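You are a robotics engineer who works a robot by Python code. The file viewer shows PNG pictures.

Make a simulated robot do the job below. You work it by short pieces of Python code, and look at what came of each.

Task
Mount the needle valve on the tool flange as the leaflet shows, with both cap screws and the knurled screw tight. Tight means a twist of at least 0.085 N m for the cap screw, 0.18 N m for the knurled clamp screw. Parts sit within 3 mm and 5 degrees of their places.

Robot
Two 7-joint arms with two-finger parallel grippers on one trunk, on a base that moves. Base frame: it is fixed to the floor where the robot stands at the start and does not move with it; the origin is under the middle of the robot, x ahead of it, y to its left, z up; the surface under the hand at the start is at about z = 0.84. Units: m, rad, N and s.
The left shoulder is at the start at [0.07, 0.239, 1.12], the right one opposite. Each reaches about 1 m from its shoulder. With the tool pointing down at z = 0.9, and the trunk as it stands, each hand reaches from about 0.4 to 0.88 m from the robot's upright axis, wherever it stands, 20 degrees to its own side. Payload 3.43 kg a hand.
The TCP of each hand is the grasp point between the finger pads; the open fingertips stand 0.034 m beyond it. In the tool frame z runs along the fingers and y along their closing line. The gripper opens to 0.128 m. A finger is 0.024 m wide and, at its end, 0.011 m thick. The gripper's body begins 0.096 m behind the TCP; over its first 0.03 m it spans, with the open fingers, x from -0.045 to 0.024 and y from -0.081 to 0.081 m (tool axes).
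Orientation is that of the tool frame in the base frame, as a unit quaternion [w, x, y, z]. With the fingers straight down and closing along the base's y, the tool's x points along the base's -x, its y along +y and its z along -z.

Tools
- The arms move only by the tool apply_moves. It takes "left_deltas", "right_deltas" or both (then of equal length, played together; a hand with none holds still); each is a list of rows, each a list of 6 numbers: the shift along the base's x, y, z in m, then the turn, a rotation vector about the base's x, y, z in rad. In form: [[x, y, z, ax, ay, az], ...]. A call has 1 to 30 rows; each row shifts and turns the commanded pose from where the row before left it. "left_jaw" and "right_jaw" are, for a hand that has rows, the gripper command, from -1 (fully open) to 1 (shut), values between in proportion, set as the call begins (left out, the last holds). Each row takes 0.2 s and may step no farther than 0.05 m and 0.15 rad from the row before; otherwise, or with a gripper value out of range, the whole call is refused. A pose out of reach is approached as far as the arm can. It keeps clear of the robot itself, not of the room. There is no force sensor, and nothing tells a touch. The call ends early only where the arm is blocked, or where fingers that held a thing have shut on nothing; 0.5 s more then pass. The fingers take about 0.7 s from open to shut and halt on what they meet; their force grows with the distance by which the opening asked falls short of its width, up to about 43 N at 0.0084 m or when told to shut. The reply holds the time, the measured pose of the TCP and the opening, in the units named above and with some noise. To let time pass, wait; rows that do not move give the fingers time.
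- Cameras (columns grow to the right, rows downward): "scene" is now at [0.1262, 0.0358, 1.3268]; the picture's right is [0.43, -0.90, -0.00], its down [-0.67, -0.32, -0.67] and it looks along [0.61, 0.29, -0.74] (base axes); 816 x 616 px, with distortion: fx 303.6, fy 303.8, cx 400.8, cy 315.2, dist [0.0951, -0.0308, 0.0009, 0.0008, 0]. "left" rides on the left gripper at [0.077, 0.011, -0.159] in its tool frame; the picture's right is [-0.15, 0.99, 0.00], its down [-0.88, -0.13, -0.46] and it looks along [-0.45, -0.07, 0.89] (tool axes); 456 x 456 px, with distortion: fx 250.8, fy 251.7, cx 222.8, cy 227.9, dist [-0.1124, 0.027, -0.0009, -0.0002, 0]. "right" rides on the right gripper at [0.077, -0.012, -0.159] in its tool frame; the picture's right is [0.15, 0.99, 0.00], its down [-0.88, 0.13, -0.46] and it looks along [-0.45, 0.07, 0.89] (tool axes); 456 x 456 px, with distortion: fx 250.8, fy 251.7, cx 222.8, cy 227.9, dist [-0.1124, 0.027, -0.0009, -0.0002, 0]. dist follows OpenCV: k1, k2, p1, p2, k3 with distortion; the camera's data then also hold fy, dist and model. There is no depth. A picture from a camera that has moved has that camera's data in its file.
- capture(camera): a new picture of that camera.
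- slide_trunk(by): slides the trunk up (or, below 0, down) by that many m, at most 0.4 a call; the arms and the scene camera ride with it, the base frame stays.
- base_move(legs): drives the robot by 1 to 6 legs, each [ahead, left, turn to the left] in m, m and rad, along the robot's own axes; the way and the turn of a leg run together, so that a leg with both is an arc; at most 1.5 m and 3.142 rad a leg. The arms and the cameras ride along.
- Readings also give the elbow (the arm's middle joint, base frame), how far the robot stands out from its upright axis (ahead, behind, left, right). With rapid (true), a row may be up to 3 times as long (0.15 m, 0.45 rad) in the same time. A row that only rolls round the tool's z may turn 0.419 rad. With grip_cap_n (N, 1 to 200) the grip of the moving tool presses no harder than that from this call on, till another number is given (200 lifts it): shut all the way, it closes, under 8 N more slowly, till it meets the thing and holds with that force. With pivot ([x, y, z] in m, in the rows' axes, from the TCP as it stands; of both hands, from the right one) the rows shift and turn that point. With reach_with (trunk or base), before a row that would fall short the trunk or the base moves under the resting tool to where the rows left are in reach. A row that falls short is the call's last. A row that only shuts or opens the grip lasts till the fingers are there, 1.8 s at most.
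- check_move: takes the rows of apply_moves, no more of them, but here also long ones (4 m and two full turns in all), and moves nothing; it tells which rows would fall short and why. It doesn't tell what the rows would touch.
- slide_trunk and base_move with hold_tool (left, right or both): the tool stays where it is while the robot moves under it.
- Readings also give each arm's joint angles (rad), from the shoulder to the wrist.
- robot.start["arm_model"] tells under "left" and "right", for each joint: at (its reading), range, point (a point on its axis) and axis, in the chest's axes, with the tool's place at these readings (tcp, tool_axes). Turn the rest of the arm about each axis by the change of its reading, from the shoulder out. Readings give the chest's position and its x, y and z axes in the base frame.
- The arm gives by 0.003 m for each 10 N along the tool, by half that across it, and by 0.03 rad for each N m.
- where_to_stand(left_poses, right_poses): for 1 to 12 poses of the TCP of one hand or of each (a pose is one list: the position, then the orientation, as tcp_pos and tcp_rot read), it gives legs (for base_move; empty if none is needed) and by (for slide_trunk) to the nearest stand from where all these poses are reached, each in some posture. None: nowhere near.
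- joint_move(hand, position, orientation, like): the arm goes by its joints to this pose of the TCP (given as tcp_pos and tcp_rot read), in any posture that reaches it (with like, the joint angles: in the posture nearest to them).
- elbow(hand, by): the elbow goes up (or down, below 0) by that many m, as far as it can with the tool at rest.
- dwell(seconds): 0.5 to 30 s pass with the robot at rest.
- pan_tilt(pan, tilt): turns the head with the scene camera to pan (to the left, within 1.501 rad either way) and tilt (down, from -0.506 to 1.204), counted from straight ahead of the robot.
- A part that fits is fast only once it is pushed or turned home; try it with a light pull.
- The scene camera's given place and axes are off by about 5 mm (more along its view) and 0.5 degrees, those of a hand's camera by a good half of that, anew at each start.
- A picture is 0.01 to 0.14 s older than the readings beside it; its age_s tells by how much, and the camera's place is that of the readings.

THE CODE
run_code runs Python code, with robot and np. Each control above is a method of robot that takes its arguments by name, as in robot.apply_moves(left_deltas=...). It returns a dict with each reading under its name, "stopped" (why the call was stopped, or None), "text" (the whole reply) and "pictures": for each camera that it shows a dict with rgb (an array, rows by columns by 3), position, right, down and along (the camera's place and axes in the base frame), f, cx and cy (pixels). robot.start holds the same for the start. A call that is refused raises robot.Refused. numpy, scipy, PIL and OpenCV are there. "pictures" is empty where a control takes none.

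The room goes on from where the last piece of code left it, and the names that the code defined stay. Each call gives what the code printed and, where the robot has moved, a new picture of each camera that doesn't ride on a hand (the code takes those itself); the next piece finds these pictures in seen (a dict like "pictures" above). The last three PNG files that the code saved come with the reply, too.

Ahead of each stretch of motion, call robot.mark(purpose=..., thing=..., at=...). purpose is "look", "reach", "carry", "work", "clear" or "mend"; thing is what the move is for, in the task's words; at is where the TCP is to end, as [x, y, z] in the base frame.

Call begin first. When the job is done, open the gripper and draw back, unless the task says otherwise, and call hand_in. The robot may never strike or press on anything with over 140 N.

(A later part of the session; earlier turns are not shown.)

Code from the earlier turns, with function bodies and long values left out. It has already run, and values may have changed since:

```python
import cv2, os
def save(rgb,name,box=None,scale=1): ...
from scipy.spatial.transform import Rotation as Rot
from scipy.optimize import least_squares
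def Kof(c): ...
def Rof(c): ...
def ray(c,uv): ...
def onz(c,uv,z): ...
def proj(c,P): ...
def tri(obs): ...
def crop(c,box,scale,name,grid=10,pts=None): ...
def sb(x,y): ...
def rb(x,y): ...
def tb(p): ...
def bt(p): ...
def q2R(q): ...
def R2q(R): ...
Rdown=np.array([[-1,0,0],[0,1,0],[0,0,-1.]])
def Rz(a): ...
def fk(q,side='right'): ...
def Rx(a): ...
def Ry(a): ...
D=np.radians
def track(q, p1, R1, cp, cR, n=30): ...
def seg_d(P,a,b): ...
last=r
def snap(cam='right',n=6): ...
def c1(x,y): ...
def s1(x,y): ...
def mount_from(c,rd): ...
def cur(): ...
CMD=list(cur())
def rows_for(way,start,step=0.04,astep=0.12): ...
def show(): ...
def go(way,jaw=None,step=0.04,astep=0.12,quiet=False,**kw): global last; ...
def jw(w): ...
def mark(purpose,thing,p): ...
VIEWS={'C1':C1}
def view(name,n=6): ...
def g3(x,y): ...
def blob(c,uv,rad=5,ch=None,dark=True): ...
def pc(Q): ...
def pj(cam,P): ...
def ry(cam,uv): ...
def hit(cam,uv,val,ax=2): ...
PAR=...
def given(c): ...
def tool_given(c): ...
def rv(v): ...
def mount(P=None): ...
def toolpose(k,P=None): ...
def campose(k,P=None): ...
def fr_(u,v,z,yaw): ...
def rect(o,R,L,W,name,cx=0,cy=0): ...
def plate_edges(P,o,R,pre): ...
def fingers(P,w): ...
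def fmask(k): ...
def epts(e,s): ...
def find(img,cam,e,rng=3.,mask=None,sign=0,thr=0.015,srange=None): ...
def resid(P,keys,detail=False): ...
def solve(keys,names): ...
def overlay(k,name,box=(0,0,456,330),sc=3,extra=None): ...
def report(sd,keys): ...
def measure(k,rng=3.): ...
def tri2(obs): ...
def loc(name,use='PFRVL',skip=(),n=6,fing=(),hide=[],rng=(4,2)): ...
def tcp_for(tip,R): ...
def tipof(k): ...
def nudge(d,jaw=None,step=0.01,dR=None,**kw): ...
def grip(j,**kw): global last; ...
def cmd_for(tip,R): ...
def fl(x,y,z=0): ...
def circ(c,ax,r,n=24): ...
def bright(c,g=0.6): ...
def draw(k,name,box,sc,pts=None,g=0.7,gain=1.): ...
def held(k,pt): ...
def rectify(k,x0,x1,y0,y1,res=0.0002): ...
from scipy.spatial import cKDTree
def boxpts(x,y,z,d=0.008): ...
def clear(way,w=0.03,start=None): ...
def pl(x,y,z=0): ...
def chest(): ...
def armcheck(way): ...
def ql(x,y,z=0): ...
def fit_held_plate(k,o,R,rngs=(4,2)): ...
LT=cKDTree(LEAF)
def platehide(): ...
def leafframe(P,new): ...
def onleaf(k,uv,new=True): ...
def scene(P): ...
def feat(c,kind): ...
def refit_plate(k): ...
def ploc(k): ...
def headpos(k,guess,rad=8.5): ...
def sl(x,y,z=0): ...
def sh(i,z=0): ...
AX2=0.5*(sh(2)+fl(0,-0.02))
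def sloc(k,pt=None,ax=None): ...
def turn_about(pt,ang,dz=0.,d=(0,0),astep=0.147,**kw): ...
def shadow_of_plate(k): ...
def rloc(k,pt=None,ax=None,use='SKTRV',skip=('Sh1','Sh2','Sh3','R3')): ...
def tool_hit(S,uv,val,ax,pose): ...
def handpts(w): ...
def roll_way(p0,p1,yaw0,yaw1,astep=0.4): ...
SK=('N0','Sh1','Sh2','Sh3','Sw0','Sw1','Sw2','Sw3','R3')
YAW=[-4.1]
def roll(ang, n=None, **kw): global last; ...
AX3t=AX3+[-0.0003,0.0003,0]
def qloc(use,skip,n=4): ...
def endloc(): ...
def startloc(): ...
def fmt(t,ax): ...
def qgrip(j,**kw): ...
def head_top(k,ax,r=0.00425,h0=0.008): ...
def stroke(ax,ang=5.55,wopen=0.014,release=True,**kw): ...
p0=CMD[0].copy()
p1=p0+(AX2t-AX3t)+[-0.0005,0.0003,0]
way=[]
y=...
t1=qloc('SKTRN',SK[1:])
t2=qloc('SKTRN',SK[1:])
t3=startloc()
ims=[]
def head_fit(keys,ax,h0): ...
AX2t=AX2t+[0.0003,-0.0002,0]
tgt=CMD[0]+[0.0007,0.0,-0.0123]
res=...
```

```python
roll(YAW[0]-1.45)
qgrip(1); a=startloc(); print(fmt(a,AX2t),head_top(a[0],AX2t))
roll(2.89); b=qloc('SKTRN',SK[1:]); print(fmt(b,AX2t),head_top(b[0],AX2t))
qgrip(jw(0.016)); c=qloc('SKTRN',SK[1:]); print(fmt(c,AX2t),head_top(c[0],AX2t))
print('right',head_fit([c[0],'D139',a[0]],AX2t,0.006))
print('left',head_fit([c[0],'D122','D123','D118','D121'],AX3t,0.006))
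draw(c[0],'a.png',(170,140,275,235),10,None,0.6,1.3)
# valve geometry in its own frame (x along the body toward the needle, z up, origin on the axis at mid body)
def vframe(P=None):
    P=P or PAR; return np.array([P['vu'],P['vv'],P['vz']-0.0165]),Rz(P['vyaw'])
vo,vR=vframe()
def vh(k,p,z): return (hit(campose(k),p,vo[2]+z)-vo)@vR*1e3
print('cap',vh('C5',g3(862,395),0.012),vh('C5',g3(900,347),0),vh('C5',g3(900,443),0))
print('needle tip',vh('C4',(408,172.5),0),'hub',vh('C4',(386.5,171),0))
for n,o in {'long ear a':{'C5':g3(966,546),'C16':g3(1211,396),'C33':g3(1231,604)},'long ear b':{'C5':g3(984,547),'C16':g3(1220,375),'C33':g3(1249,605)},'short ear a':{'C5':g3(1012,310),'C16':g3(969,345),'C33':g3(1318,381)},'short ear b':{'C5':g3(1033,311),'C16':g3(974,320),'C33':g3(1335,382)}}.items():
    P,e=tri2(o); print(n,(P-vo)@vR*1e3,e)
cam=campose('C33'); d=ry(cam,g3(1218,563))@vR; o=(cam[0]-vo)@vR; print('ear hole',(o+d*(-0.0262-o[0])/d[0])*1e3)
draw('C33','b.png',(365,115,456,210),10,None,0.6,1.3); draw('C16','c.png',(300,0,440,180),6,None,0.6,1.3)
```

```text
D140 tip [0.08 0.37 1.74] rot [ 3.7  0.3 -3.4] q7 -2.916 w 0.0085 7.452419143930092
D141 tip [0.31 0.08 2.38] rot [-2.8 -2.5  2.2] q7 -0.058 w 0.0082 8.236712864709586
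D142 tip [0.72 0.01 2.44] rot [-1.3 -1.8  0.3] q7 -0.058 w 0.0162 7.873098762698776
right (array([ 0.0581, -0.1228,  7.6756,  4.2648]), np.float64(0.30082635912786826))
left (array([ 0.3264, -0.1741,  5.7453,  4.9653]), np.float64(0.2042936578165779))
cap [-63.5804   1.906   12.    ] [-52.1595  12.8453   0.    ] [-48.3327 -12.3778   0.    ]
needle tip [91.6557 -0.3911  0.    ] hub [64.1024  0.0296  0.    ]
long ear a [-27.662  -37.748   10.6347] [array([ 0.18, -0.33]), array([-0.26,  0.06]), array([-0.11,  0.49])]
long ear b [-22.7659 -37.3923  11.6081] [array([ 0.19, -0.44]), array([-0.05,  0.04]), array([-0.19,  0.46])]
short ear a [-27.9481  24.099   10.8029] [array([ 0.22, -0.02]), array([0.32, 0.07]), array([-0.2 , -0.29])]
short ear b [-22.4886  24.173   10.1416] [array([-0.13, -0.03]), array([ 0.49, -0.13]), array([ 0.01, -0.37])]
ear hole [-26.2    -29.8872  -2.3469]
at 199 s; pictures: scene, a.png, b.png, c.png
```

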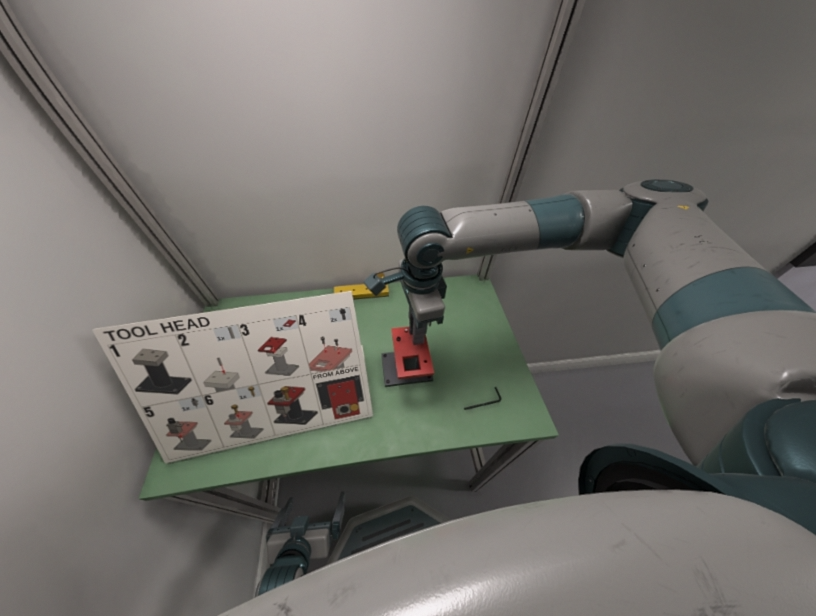

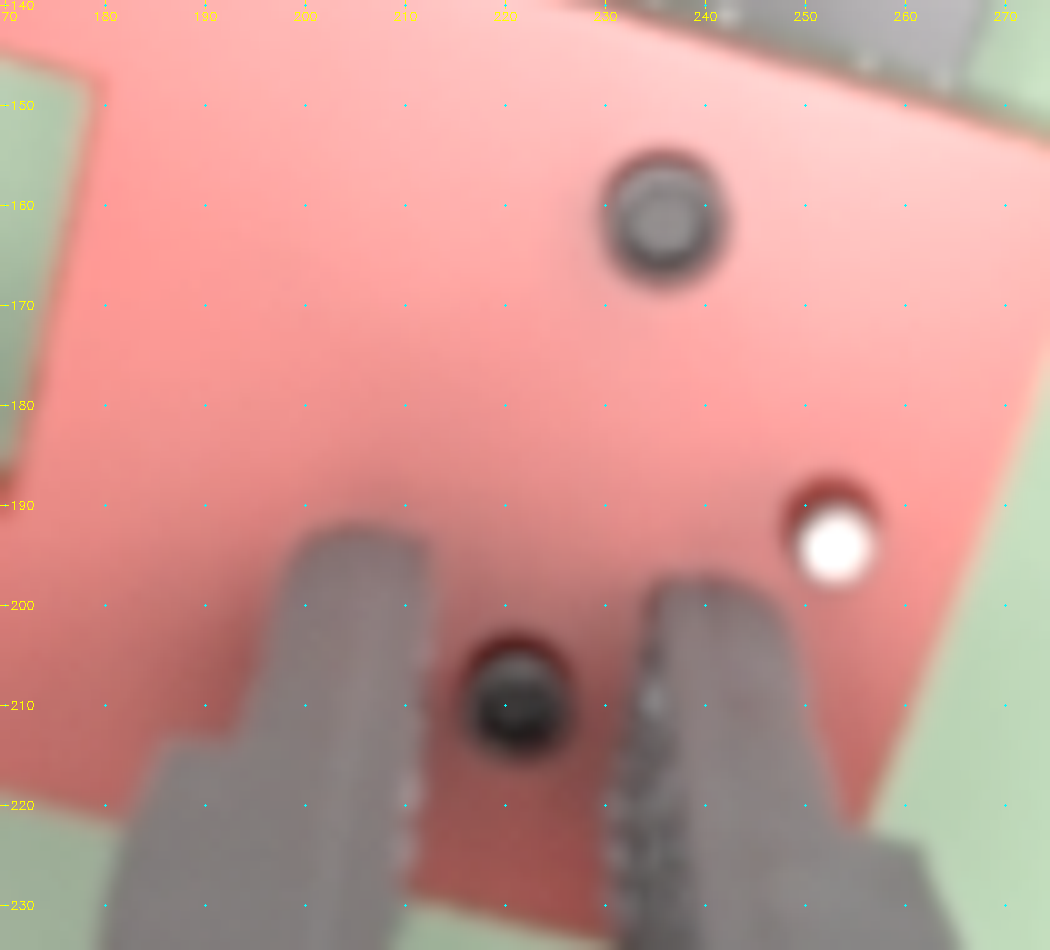

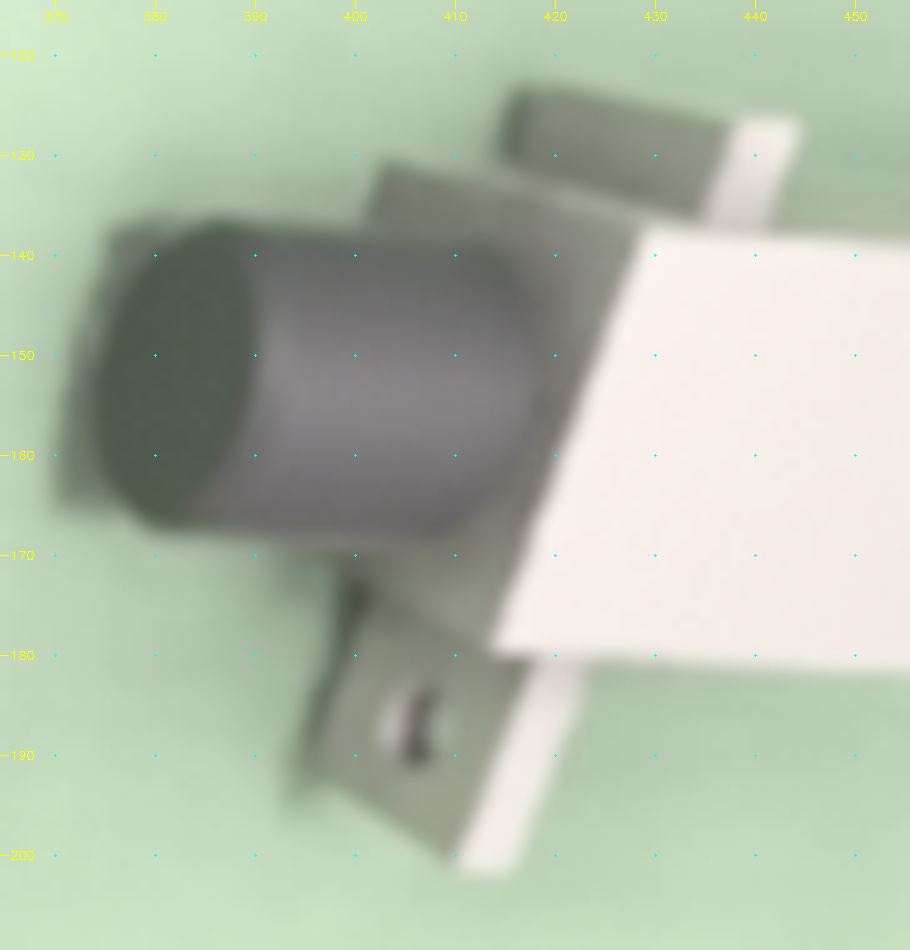

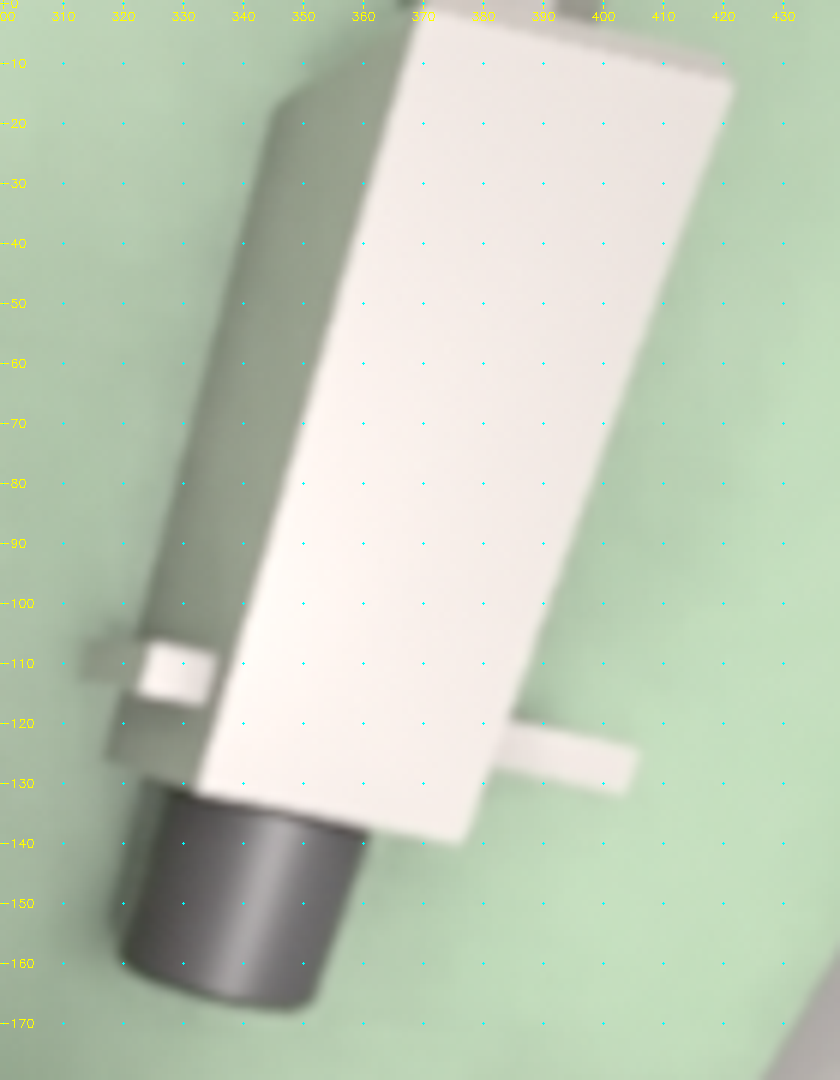

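```python
BETA=D(42)
RV=Rz(PAR['vyaw']-np.pi/2)@Rx(np.pi/2-BETA)@Rz(-np.pi/2)@Rdown
VT=np.array([-0.039-0.012*np.sin(BETA),0,-0.004])      # fingertip centre in the valve's frame
OFF=np.array([-0.004,-0.0015,0.0])
Vo_h=RV.T@(vo-tcp_for(vo+vR@VT,RV)); VR_h=RV.T@vR       # valve in the tool frame
Rw=Rz(PAR['syaw'])@np.array([[0,0,-1.],[0,1,0],[1,0,0]]).T   # valve axes when mounted
print(Rw,np.linalg.det(Rw))
RW=Rw@VR_h.T
def vplace(h): return sl(PAR['wx'],PAR['wy'],h-0.0226)-RW@Vo_h-OFF
gp=cmd_for(vo+vR@VT,RV); p0=CMD[0].copy()
def tl(a): return Rz(PAR['vyaw']-np.pi/2)@Rx(D(a))@Rz(-np.pi/2)@Rdown
wayA=[(p0+[0.003,0,0.025],CMD[1],0.013),((0.59,-0.035,1.04),tl(14)),((0.655,0.075,0.975),tl(40)),(gp-0.035*RV[:,2]+[0,0,0.005],RV,0.025)]
def slerp(Ra,Rb,s): return rv(s*Rot.from_matrix(Rb@Ra.T).as_rotvec())@Ra
wayB=[(gp,RV),(gp+[0,-0.005,0.05],RV),((0.655,0.06,1.04),tl(20)),((0.63,-0.04,1.12),slerp(tl(20),RW,0.33)),((0.53,-0.07,1.155),slerp(tl(20),RW,0.75)),(vplace(0.135),RW),(vplace(0),RW)]
clear(wayA+wayB,0.04); armcheck(wayA+wayB)
OBST=cKDTree(np.concatenate([boxpts((0.36,0.481),(-0.087,-0.012),(0.95,0.982)),boxpts((0.693,0.733),(-0.024,0.136),(0.84,0.861)),boxpts((0.70,0.726),(-0.015,0.011),(0.86,0.912))]))
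VP=np.concatenate([boxpts((-.037,.037),(-.0165,.0165),(-.0165,.0165)),boxpts((-.028,-.022),(-.038,.024),(-.011,.011)),boxpts((.037,.092),(-.002,.002),(-.002,.002))])
def fullcheck(way,w,heldpts=None,first=0):
    cp,cR=chest(); q=np.array(last['right_joint angles']); H=handpts(w)
    for i,wp in enumerate(way):
        q,e,out=track(q,np.array(wp[0])+OFF,wp[1],cp,cR,10); d=[9]*5
        for qq in out:
            p,R,pts,_=fk(qq); p=cR@p+cp; R=cR@R; pts=pts@cR.T+cp; Q=p+H@R.T
            d[0]=min(d[0],seg_d(OBST.data,pts[4],pts[5])-0.05,seg_d(OBST.data,pts[3],pts[4])-0.065,seg_d(OBST.data,pts[2],pts[3])-0.065); d[1]=min(d[1],OBST.query(Q)[0].min())
            if heldpts is not None and i>=first:
                W=p+heldpts@R.T; d[2]=min(d[2],OBST.query(W)[0].min()); d[3]=min(d[3],LT.query(W)[0].min()); d[4]=min(d[4],W[:,2].min()-0.839)
        print('  arm-things %.3f hand-things %.3f | held: things %.3f leaflet %.3f table %.3f'%tuple(d))
fullcheck(wayA+wayB,0.04,Vo_h+VP@VR_h.T,5)
rows,_=rows_for([(w[0],w[1]) for w in wayA+wayB],CMD,1,1); print(len(rows),robot.check_move(right_deltas=rows)['text'])
```

```text
[[ 0.      0.0029  1.    ]
 [ 0.      1.     -0.0029]
 [-1.      0.      0.    ]] 0.9999999999999999
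clearance (leaflet, wall): [(0.062, 0.243), (0.078, 0.104), (0.095, 0.032), (0.104, 0.027), (0.095, 0.027), (0.095, 0.031), (0.096, 0.031), (0.101, 0.035), (0.096, 0.035), (0.088, 0.055), (0.028, 0.133)]
  q [ 1.32  0.71 -1.47  2.2  -1.76  1.63 -0.06] err 0.000 elbow [ 0.444 -0.402  1.258] forearm-leaflet 0.146
  q [ 1.3   0.7  -1.36  1.77 -1.66  1.43 -0.5 ] err 0.000 elbow [ 0.445 -0.396  1.252] forearm-leaflet 0.160
  q [ 1.08  0.51 -1.21  1.34 -1.47  1.1  -0.91] err 0.000 elbow [ 0.445 -0.328  1.169] forearm-leaflet 0.181
  q [ 0.96  0.37 -1.16  1.11 -1.39  1.   -1.16] err 0.000 elbow [ 0.43  -0.275  1.116] forearm-leaflet 0.166
  q [ 0.94  0.3  -1.16  1.02 -1.4   0.97 -1.2 ] err 0.000 elbow [ 0.427 -0.245  1.105] forearm-leaflet 0.151
  q [ 0.99  0.36 -1.17  1.15 -1.41  0.99 -1.08] err 0.000 elbow [ 0.437 -0.267  1.125] forearm-leaflet 0.149
  q [ 1.32  0.47 -1.36  1.42 -1.6   1.35 -0.63] err 0.000 elbow [ 0.478 -0.305  1.249] forearm-leaflet 0.150
  q [ 1.48  0.56 -1.39  1.46 -1.44  1.69 -0.08] err 0.000 elbow [ 0.477 -0.34   1.313] forearm-leaflet 0.203
  q [ 1.54  0.59 -1.47  1.57 -1.12  1.89  0.79] err 0.000 elbow [ 0.473 -0.354  1.332] forearm-leaflet 0.271
  q [ 1.53  0.63 -1.53  1.84 -0.87  1.72  1.44] err 0.000 elbow [ 0.468 -0.369  1.327] forearm-leaflet 0.213
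  q [ 1.34  0.61 -1.62  1.77 -1.08  1.61  1.31] err 0.000 elbow [ 0.461 -0.362  1.254] forearm-leaflet 0.110
  arm-things 0.218 hand-things 0.001 | held: things 9.000 leaflet 9.000 table 9.000
  arm-things 0.238 hand-things 0.020 | held: things 9.000 leaflet 9.000 table 9.000
  arm-things 0.176 hand-things 0.072 | held: things 9.000 leaflet 9.000 table 9.000
  arm-things 0.103 hand-things 0.015 | held: things 9.000 leaflet 9.000 table 9.000
  arm-things 0.073 hand-things 0.012 | held: things 9.000 leaflet 9.000 table 9.000
  arm-things 0.077 hand-things 0.015 | held: things 0.057 leaflet 0.106 table 0.006
  arm-things 0.123 hand-things 0.048 | held: things 0.060 leaflet 0.115 table 0.057
  arm-things 0.253 hand-things 0.108 | held: things 0.106 leaflet 0.133 table 0.110
  arm-things 0.328 hand-things 0.141 | held: things 0.051 leaflet 0.102 table 0.148
  arm-things 0.309 hand-things 0.135 | held: things 0.011 leaflet 0.086 table 0.153
  arm-things 0.184 hand-things 0.010 | held: things 0.000 leaflet 0.075 table 0.021
11 every row is in reach
at 199 s; pictures: scene
```

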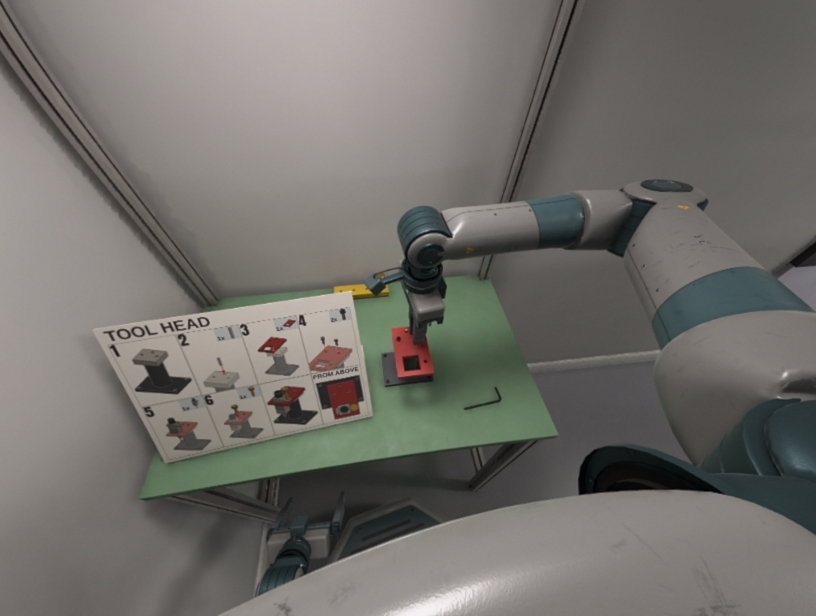

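```python
mark('clear','cap screw',wayA[0][0])
go(wayA[:1],quiet=True)
mark('reach','needle valve',gp)
go(wayA[1:3],jaw=jw(0.038))
loc('C50',use='RVN',skip=('R3',),rng=(5,2))
go(wayA[3:])
loc('C51',use='RVN',skip=('R3',),rng=(5,2),fing=('Ga0','Ga1','Gb0','Gb1'))
print('tip in valve frame',(tipof('C51')-vo)@vR*1e3)
overlay('C50','a.png'); overlay('C51','b.png')
```

```text
t 201.8 tcp [0.6537 0.0723 0.9759] err mm [-1.3352 -2.7234  0.9   ] rot err [-0.0005 -0.0002  0.0037] w 0.0382 
  q [1.086, 0.52, -1.21, 1.354, -1.471, 1.101, -0.909] elb [ 0.444  -0.3293  1.174 ] chest [-0.0412, 0.005, 1.3393] stopped None
C50 tip [649.3639  93.2309 949.5365] tcp-cmd [-2.7366 -3.4104  0.5988] rot-cmd [-0.2703 -3.7989  5.3647] 
   sd [0.19 0.19 0.26 1.01 1.2  0.65] rms 0.21 R1:1.01 R2:0.21 V0:-0.01 V1:-0.03 V2:0.11 V3:0.16 N0:-0.01 N1:0.13
t 203.0 tcp [0.6556 0.123  0.9029] err mm [-2.3592 -1.7043 -0.2835] rot err [-0.0002 -0.0003  0.0012] w 0.0382 
  q [0.96, 0.384, -1.154, 1.127, -1.396, 0.998, -1.148] elb [ 0.4289 -0.2794  1.116 ] chest [-0.0413, 0.0054, 1.3393] stopped None
C51 tip [650.9911 146.3774 881.1932] tcp-cmd [-3.5667 -3.3969  0.7436] rot-cmd [ 0.9372 -2.0644  3.7437] 
   sd [0.09 0.14 0.17 0.99 0.97 0.67] rms 0.14 V0:0.03 V1:0.06 V2:0.02 V3:0.03 N0:0.02 N1:0.01 Ga0:0.18 Ga1:-0.02 Gb0:-0.10 Gb1:-0.02
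tip in valve frame [-74.9623  -0.1341  25.1797]
at 203 s; pictures: scene, a.png, b.png
```

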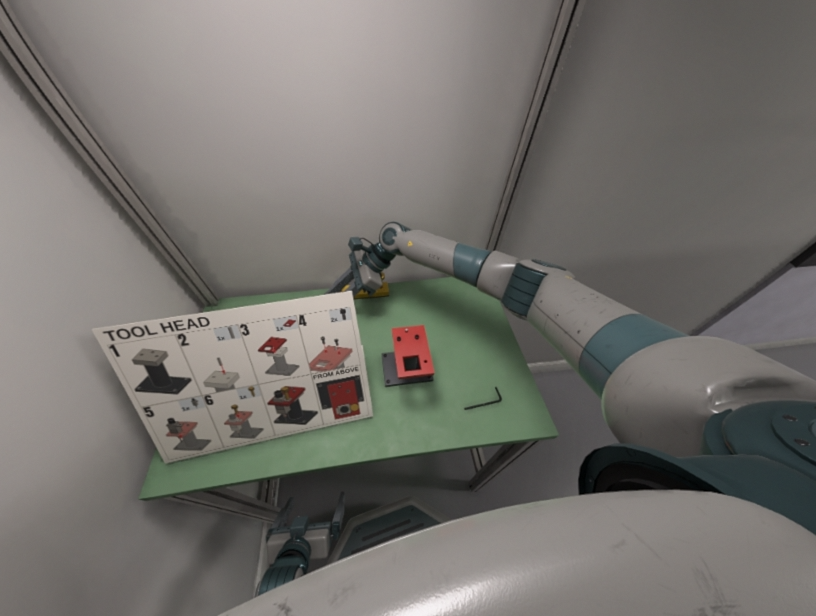

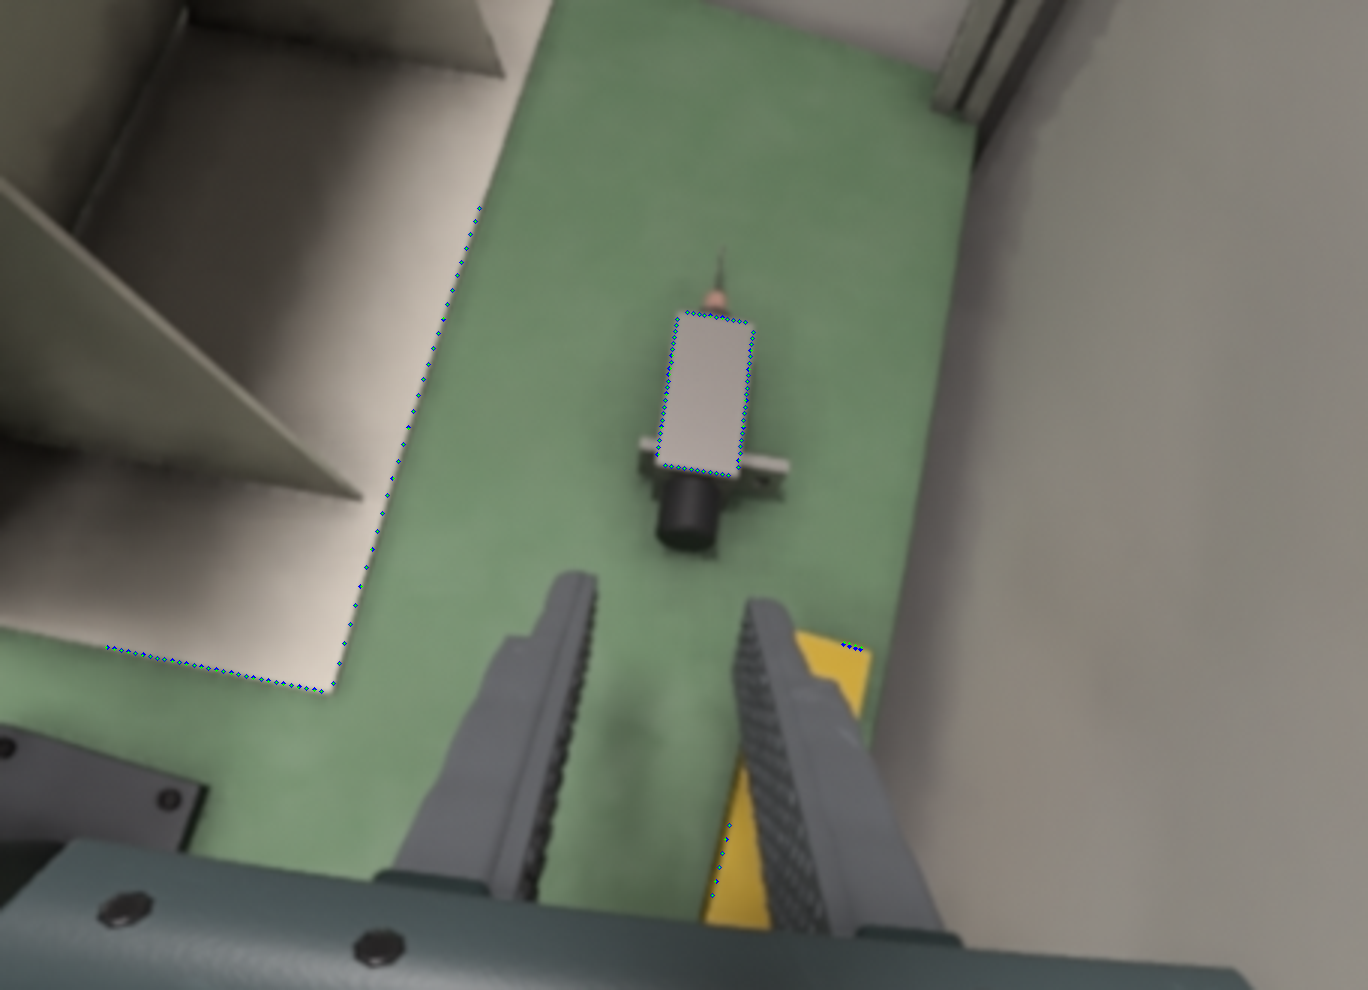

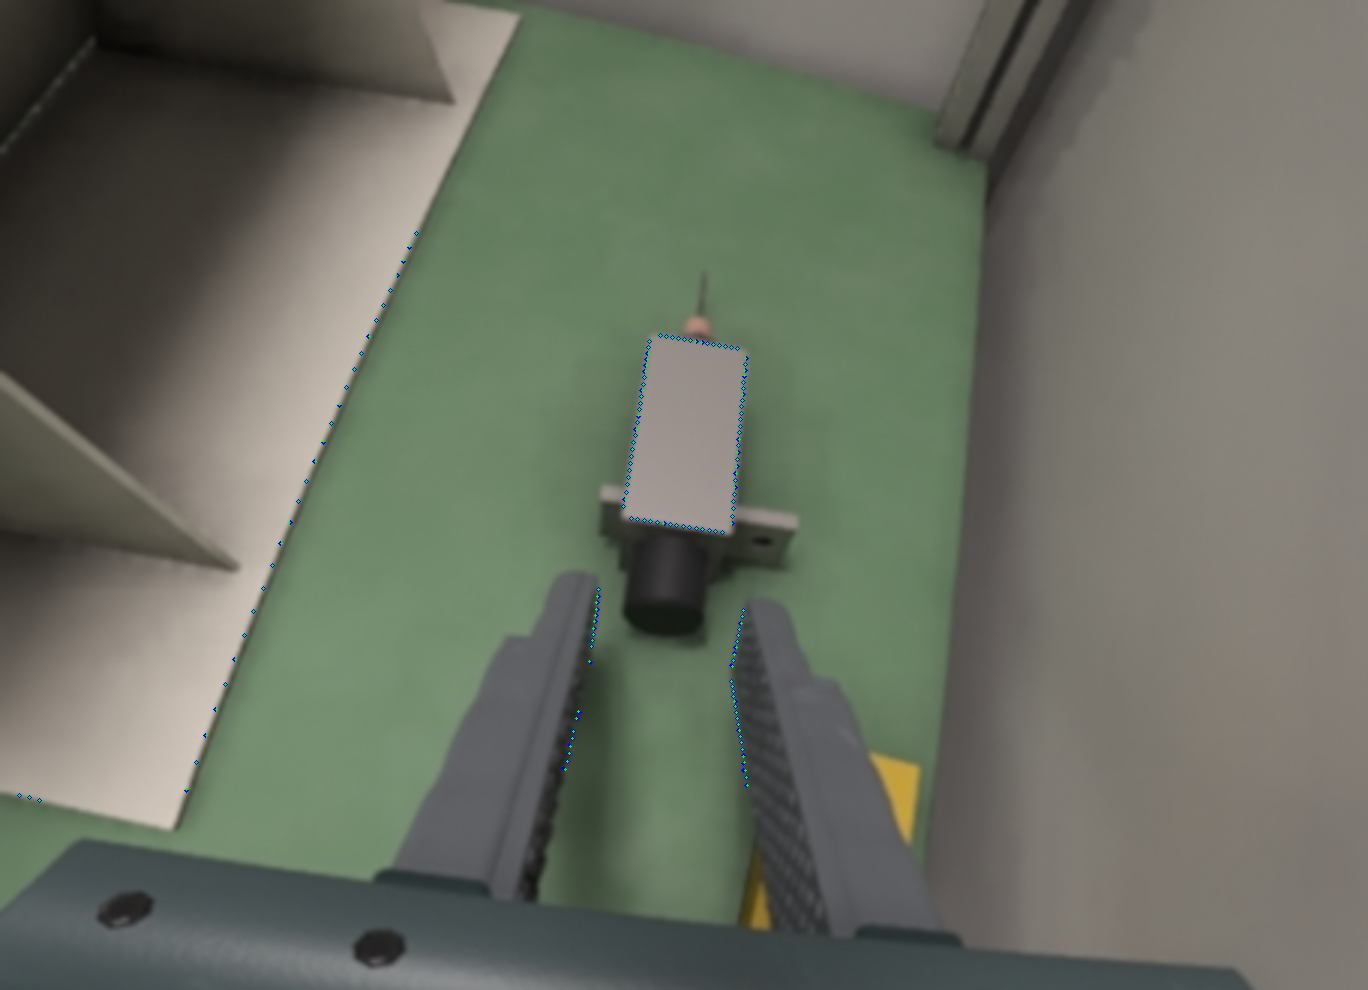

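```python
nudge(vo+vR@VT-tipof('C51'),step=0.012)
loc('C52',use='VN'); e=(tipof('C52')-vo)@vR-VT; print('tip error',e*1e3)
def valve_edges(o,R):
    E=rect(o+R@[0,0,0.0165],R,PAR['vL'],PAR['vW'],'V'); return E
def fit_valve(k,o,R,rngs=(4,2),prior=0.02):
    c=VIEWS[k]; img=feat(c,'r'); cam=mount(); R00=R.copy()
    for rng in rngs:
        M={n:find(img,cam,e,rng,None,1,.003) for n,e in valve_edges(o,R).items()}; M={n:m for n,m in M.items() if m is not None}
        def f(x,det=False):
            R1=rv(x[3:]*1e-3)@R; E=valve_edges(o+x[:3]*1e-3,R1)
            rs={n:((m[:,1:3]-pj(cam,epts(E[n],m[:,0])))*m[:,3:5]).sum(1)-PAR['bias']*m[:,5] for n,m in M.items()}
            return rs if det else np.concatenate([v/0.15/np.sqrt(max(1,len(v)/4)) for v in rs.values()]+[Rot.from_matrix(R1@R00.T).as_rotvec()/prior])
        s=least_squares(f,np.zeros(6),loss='soft_l1'); rs=f(s.x,True); o,R=o+s.x[:3]*1e-3,rv(s.x[3:]*1e-3)@R
    print('valve in hand',o*1e3,'turn',Rot.from_matrix(R@R00.T).as_rotvec()*1e3,'sd',np.round(np.sqrt(np.diag(np.linalg.inv(s.jac.T@s.jac))),2),' '.join('%s:%.2f'%(n,v.mean()) for n,v in rs.items()))
    return o,R
def vpts(o,R): return np.concatenate([pj(mount(),epts(e,np.linspace(0,1,10))) for e in valve_edges(o,R).values()]+[pj(mount(),[o+R@[x,0,0] for x in (0.064,0.092)]),pj(mount(),circ(o+R@[-0.062,0,0],R[:,0],0.0125))])
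if np.abs(e).max()<0.0016:
    grip(1); loc('C53',use='VN')
    p,R=toolpose('C53'); Vo_h,VR_h=R.T@(vo-p),R.T@vR; fit_valve('C53',Vo_h,VR_h)
    mark('carry','needle valve',vplace(0))
    nudge([0,-0.005,0.05],step=0.015)
    view('C54'); o_,R_=fit_valve('C54',Vo_h,VR_h)
    draw('C53','a.png',(170,90,300,240),7,vpts(Vo_h,VR_h),0.8); draw('C54','b.png',(170,90,300,240),7,vpts(Vo_h,VR_h),0.8)
```

```text
t 204.3 tcp [0.6496 0.1509 0.8741] err mm [-4.5697 -1.5342  0.0962] rot err [-0.0005 -0.0029  0.0001] w 0.0382 
  q [0.939, 0.309, -1.162, 1.037, -1.408, 0.965, -1.192] elb [ 0.4253 -0.2475  1.1039] chest [-0.0416, 0.0051, 1.3393] stopped None
C52 tip [647.2081 174.3147 851.6912] tcp-cmd [-3.6344 -3.1433  0.4223] rot-cmd [ 1.0785 -3.4629  0.9635] 
   sd [0.09 0.13 0.22 1.32 1.06 1.02] rms 0.09 V0:0.05 V1:0.05 V2:0.04 V3:0.02 N0:0.03
tip error [ 0.2595 -0.0685 -0.3223]
width 0.0252 None 204.8
C53 tip [647.1782 174.3436 851.3295] tcp-cmd [-3.6669 -3.1112  0.0646] rot-cmd [ 0.9073 -3.3767  0.7812] 
   sd [0.08 0.13 0.22 1.32 1.07 1.01] rms 0.09 V0:0.05 V1:0.05 V2:0.04 V3:0.01 N0:0.03
valve in hand [34.6846  0.0731 65.8996] turn [-1.6987  0.0257 -1.4751] sd [0.08 0.13 0.56 5.86 3.64 5.55] V0:-0.00 V1:0.01 V2:-0.00 V3:0.01
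t 206.1 tcp [0.6506 0.1449 0.924 ] err mm [-3.5339 -2.4652 -0.0038] rot err [-0.0076 -0.0027 -0.0013] w 0.0252 
  q [0.991, 0.367, -1.173, 1.168, -1.426, 0.99, -1.063] elb [ 0.4357 -0.2693  1.127 ] chest [-0.0412, 0.0052, 1.3392] stopped None
valve in hand [34.7437  0.0786 65.7988] turn [-2.0543  0.9398 -2.1353] sd [0.08 0.13 0.56 5.96 3.66 5.67] V0:-0.00 V1:0.01 V2:-0.00 V3:0.01
at 206 s; pictures: scene, a.png, b.png
```

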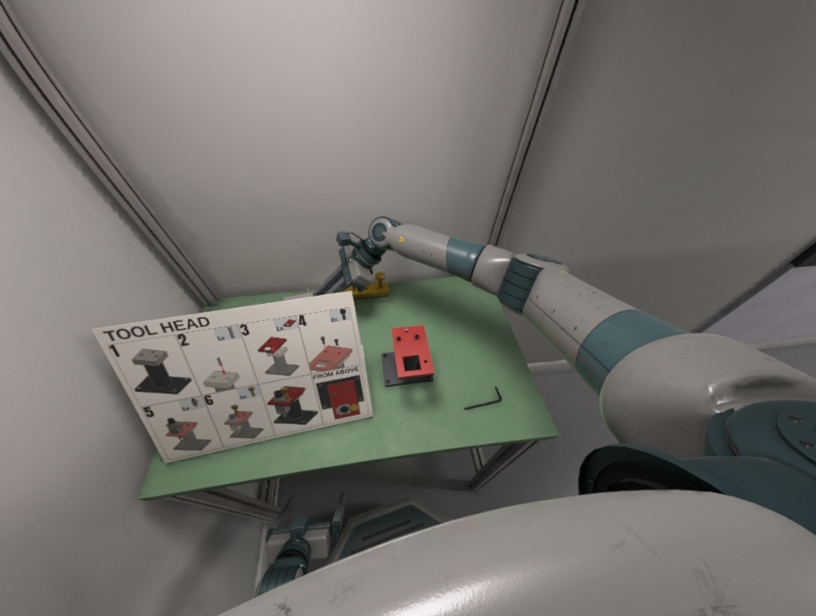

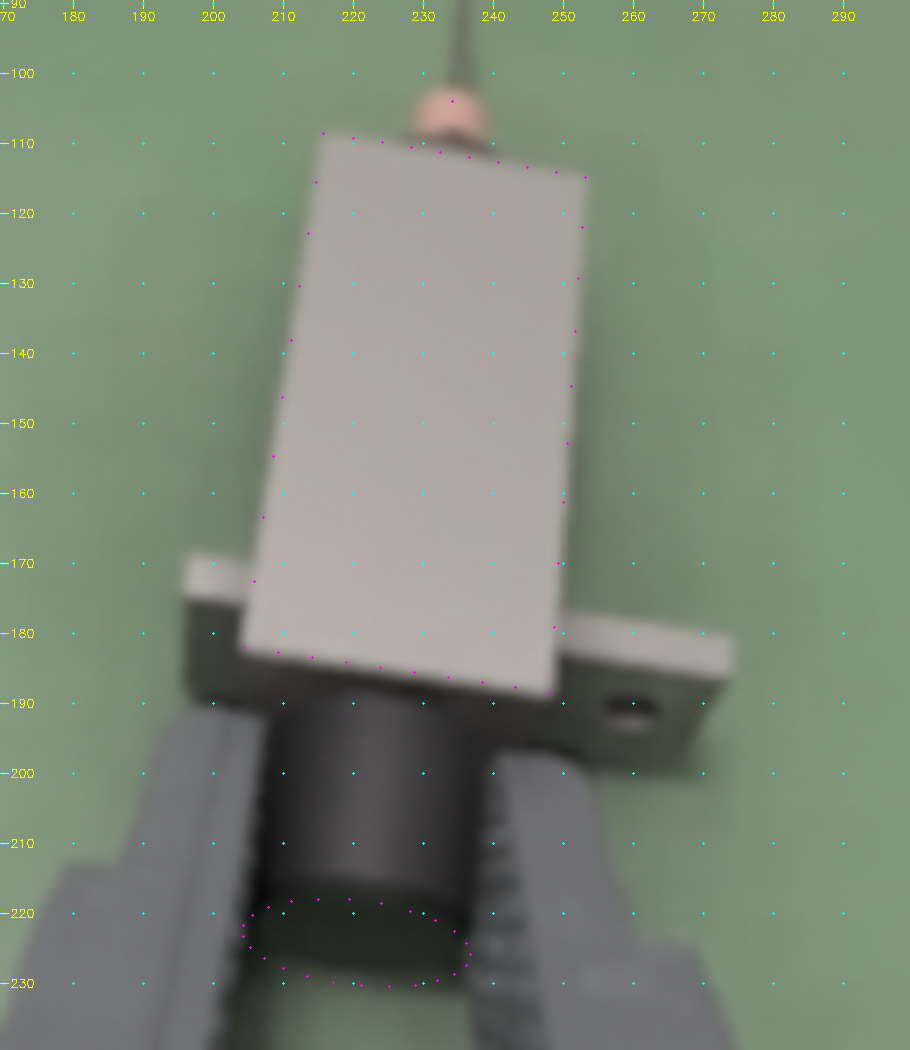

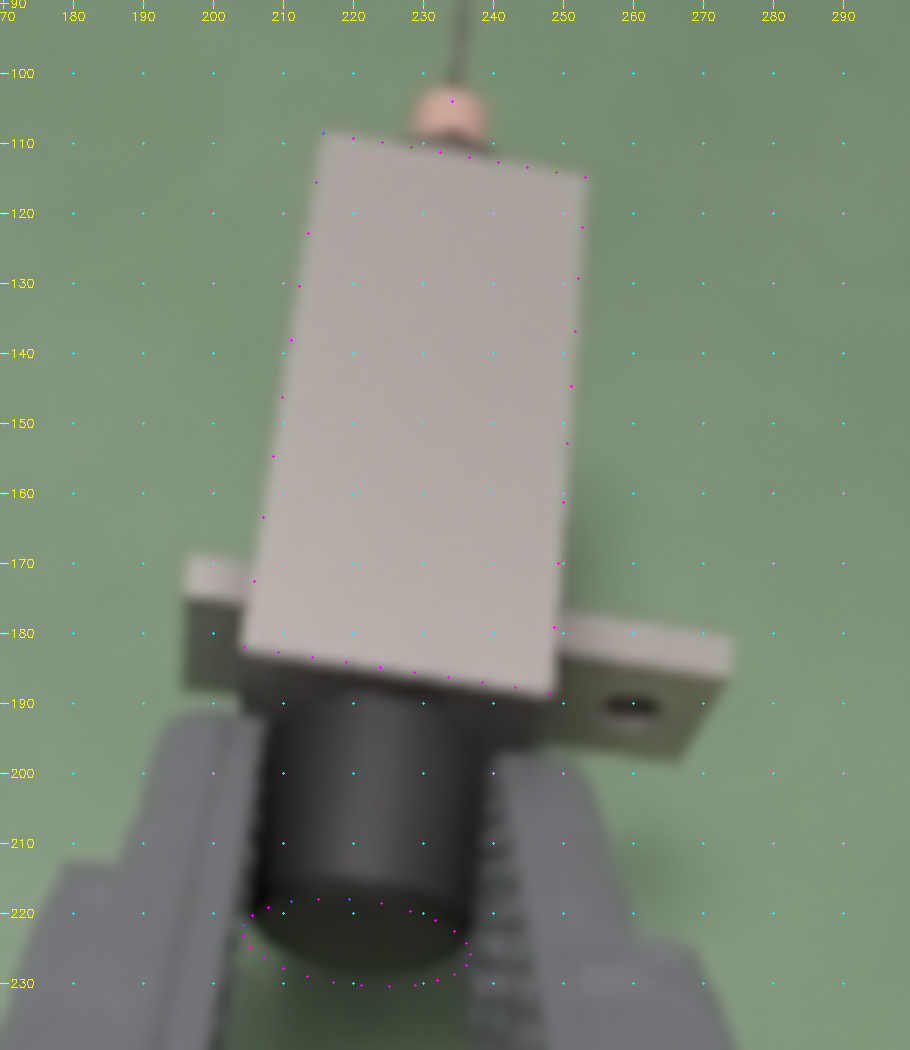

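```python
RW=Rw@VR_h.T; OFF=np.array([-0.004,-0.002,0.0])
wayB=[((0.655,0.06,1.04),tl(20)),((0.63,-0.04,1.125),slerp(tl(20),RW,0.33)),((0.53,-0.065,1.165),slerp(tl(20),RW,0.75)),(vplace(0.14)+[0.02,0,0],RW),(vplace(0.13),RW,0.015)]
fullcheck(wayB,0.025,Vo_h+VP@VR_h.T)
if clear(wayB,0.025)>0.01:
    go(wayB)
    loc('C55',use='SKTN',skip=('Sh1','Sh2','Sh3'),hide=[cv2.convexHull(pj(mount(),Vo_h+VP@VR_h.T).astype(np.float32))[:,0]],rng=(4,2))
    fit_valve('C55',Vo_h,VR_h)
    overlay('C55','a.png',extra=vpts(Vo_h,VR_h))
    p,R=toolpose('C55'); print('body end - window',(p+R@(Vo_h+VR_h@[0.037,0,0])-sl(PAR['wx'],PAR['wy']))*1e3,'turn',Rot.from_matrix(R@VR_h@Rw.T).as_rotvec()*1e3)
```

```text
arm-things 0.124 hand-things 0.049 | held: things 0.060 leaflet 0.114 table 0.057
  arm-things 0.252 hand-things 0.110 | held: things 0.109 leaflet 0.133 table 0.111
  arm-things 0.331 hand-things 0.151 | held: things 0.055 leaflet 0.099 table 0.155
  arm-things 0.317 hand-things 0.145 | held: things 0.018 leaflet 0.085 table 0.161
  arm-things 0.304 hand-things 0.139 | held: things 0.008 leaflet 0.090 table 0.151
clearance (leaflet, wall): [(0.096, 0.031), (0.101, 0.035), (0.101, 0.035), (0.091, 0.055), (0.102, 0.114)]
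t 211.6 tcp [ 0.4071 -0.0456  1.1563] err mm [-3.6709 -2.9913  1.9979] rot err [ 0.0032  0.0004 -0.0015] w 0.0252 
  q [1.641, 0.639, -1.681, 1.855, -0.82, 1.634, 1.37] elb [ 0.4643 -0.3687  1.3603] chest [-0.0408, 0.0052, 1.3382] stopped None
C55 tip [ 384.759   -45.1939 1128.5443] tcp-cmd [-3.2444 -2.6233 -0.4636] rot-cmd [ 0.4698 -0.745  -0.0126] 
   sd [0.25 0.11 0.27 0.57 0.55 0.62] rms 0.43 S1:-0.21 S2:0.02 S3:-0.25 Sw0:0.20 Sw1:0.65 Sw3:1.50 Sh4:0.11 K0a:-0.11 K0b:-0.20 K1a:-0.06 K1b:0.02 T0:-0.10 T1:0.12
valve in hand [34.859  -0.326  65.5866] turn [14.7084  4.3396 15.9565] sd [0.08 0.18 0.6  7.62 3.8  7.7 ] V0:-0.14 V1:0.01 V2:-0.00 V3:0.02
body end - window [ 0.8368 -0.5718 69.9231] turn [ 0.4698 -0.745  -0.0126]
at 212 s; pictures: scene, a.png
```

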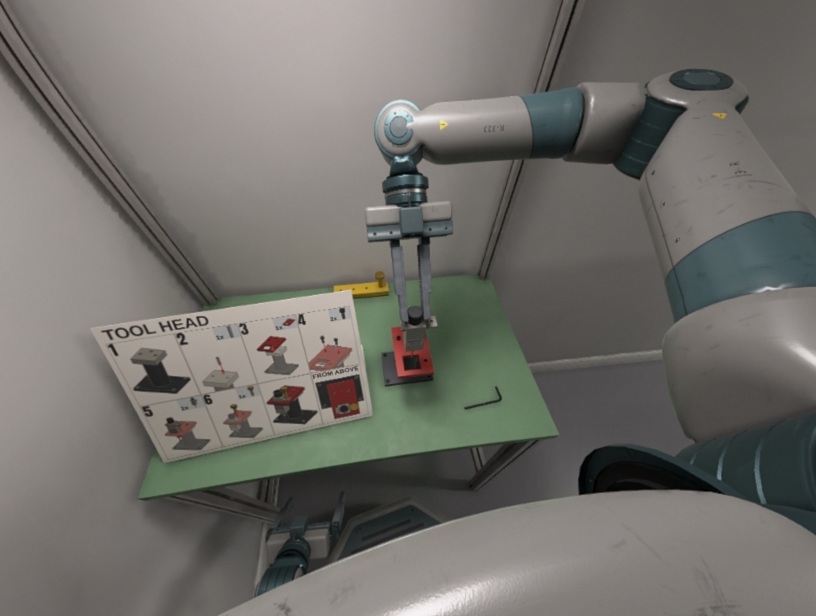

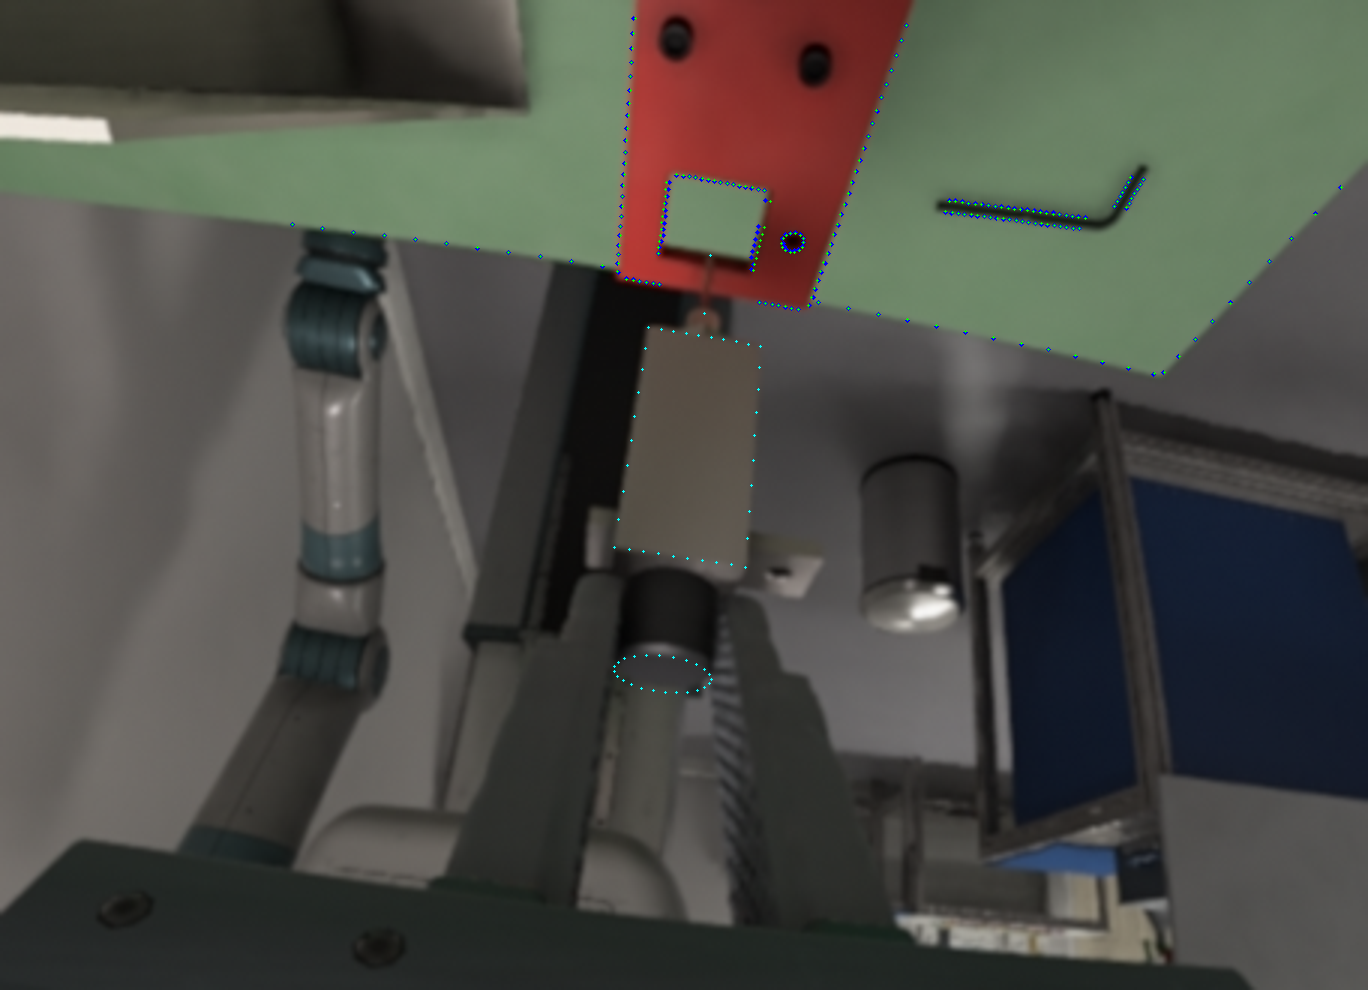

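```python
WIN=sl(PAR['wx'],PAR['wy']); VEND=Vo_h+VR_h@[0.037,0,0]; VEAR=Vo_h+VR_h@[-0.0226,0,0]
def vloc(k,skip=()):
    body=VP[:-60]
    loc(k,use='SKT',skip=('Sh1','Sh2','Sh3','Sw1','Sw3')+skip,hide=[cv2.convexHull(pj(mount(),Vo_h+boxpts((-.037,.037),(-.0165,.0165),(-.0165,.0165))@VR_h.T).astype(np.float32))[:,0]],rng=(3,2))
    p,R=toolpose(k); print('body end - window',(held(k,VEND)-WIN)*1e3,'ears - window',(held(k,VEAR)-WIN)*1e3,'turn',Rot.from_matrix(R@VR_h@Rw.T).as_rotvec()*1e3)
nudge(WIN+[0,0,0.004]-held('C55',VEND),step=0.015)
vloc('C56'); overlay('C56','a.png',extra=vpts(Vo_h,VR_h))
cam=campose('C56'); E=scene(PAR)
draw('C56','b.png',(190,10,300,140),9,np.concatenate([pj(cam,epts(E['Sw%d'%i],np.linspace(0,1,8))) for i in range(4)]+[vpts(Vo_h,VR_h)]),0.7,1.2)
```

```text
t 213.0 tcp [ 0.4066 -0.045   1.0909] err mm [-3.2385 -2.9661  2.521 ] rot err [0.0021 0.0006 0.001 ] w 0.0252 
  q [1.546, 0.627, -1.738, 1.838, -0.922, 1.562, 1.318] elb [ 0.4694 -0.3624  1.3251] chest [-0.0413, 0.0056, 1.34] stopped None
C56 tip [ 383.7096  -44.276  1063.6134] tcp-cmd [-3.4061 -2.3392  0.4826] rot-cmd [ 2.0352  1.2728 -0.9978] 
   sd [0.1  0.07 0.14 0.37 0.48 0.57] rms 0.36 S0:0.16 S1:-0.31 S2:0.21 S3:-0.25 Sw0:-0.12 Sh4:0.16 K0a:-0.33 K0b:-0.41 K1a:-0.13 K1b:-0.05 T0:-0.27 T1:0.11
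body end - window [-0.3814  0.4726  4.9829] ears - window [-0.3056  0.3512 64.5828] turn [ 2.0352  1.2728 -0.9978]
at 213 s; pictures: scene, a.png, b.png
```

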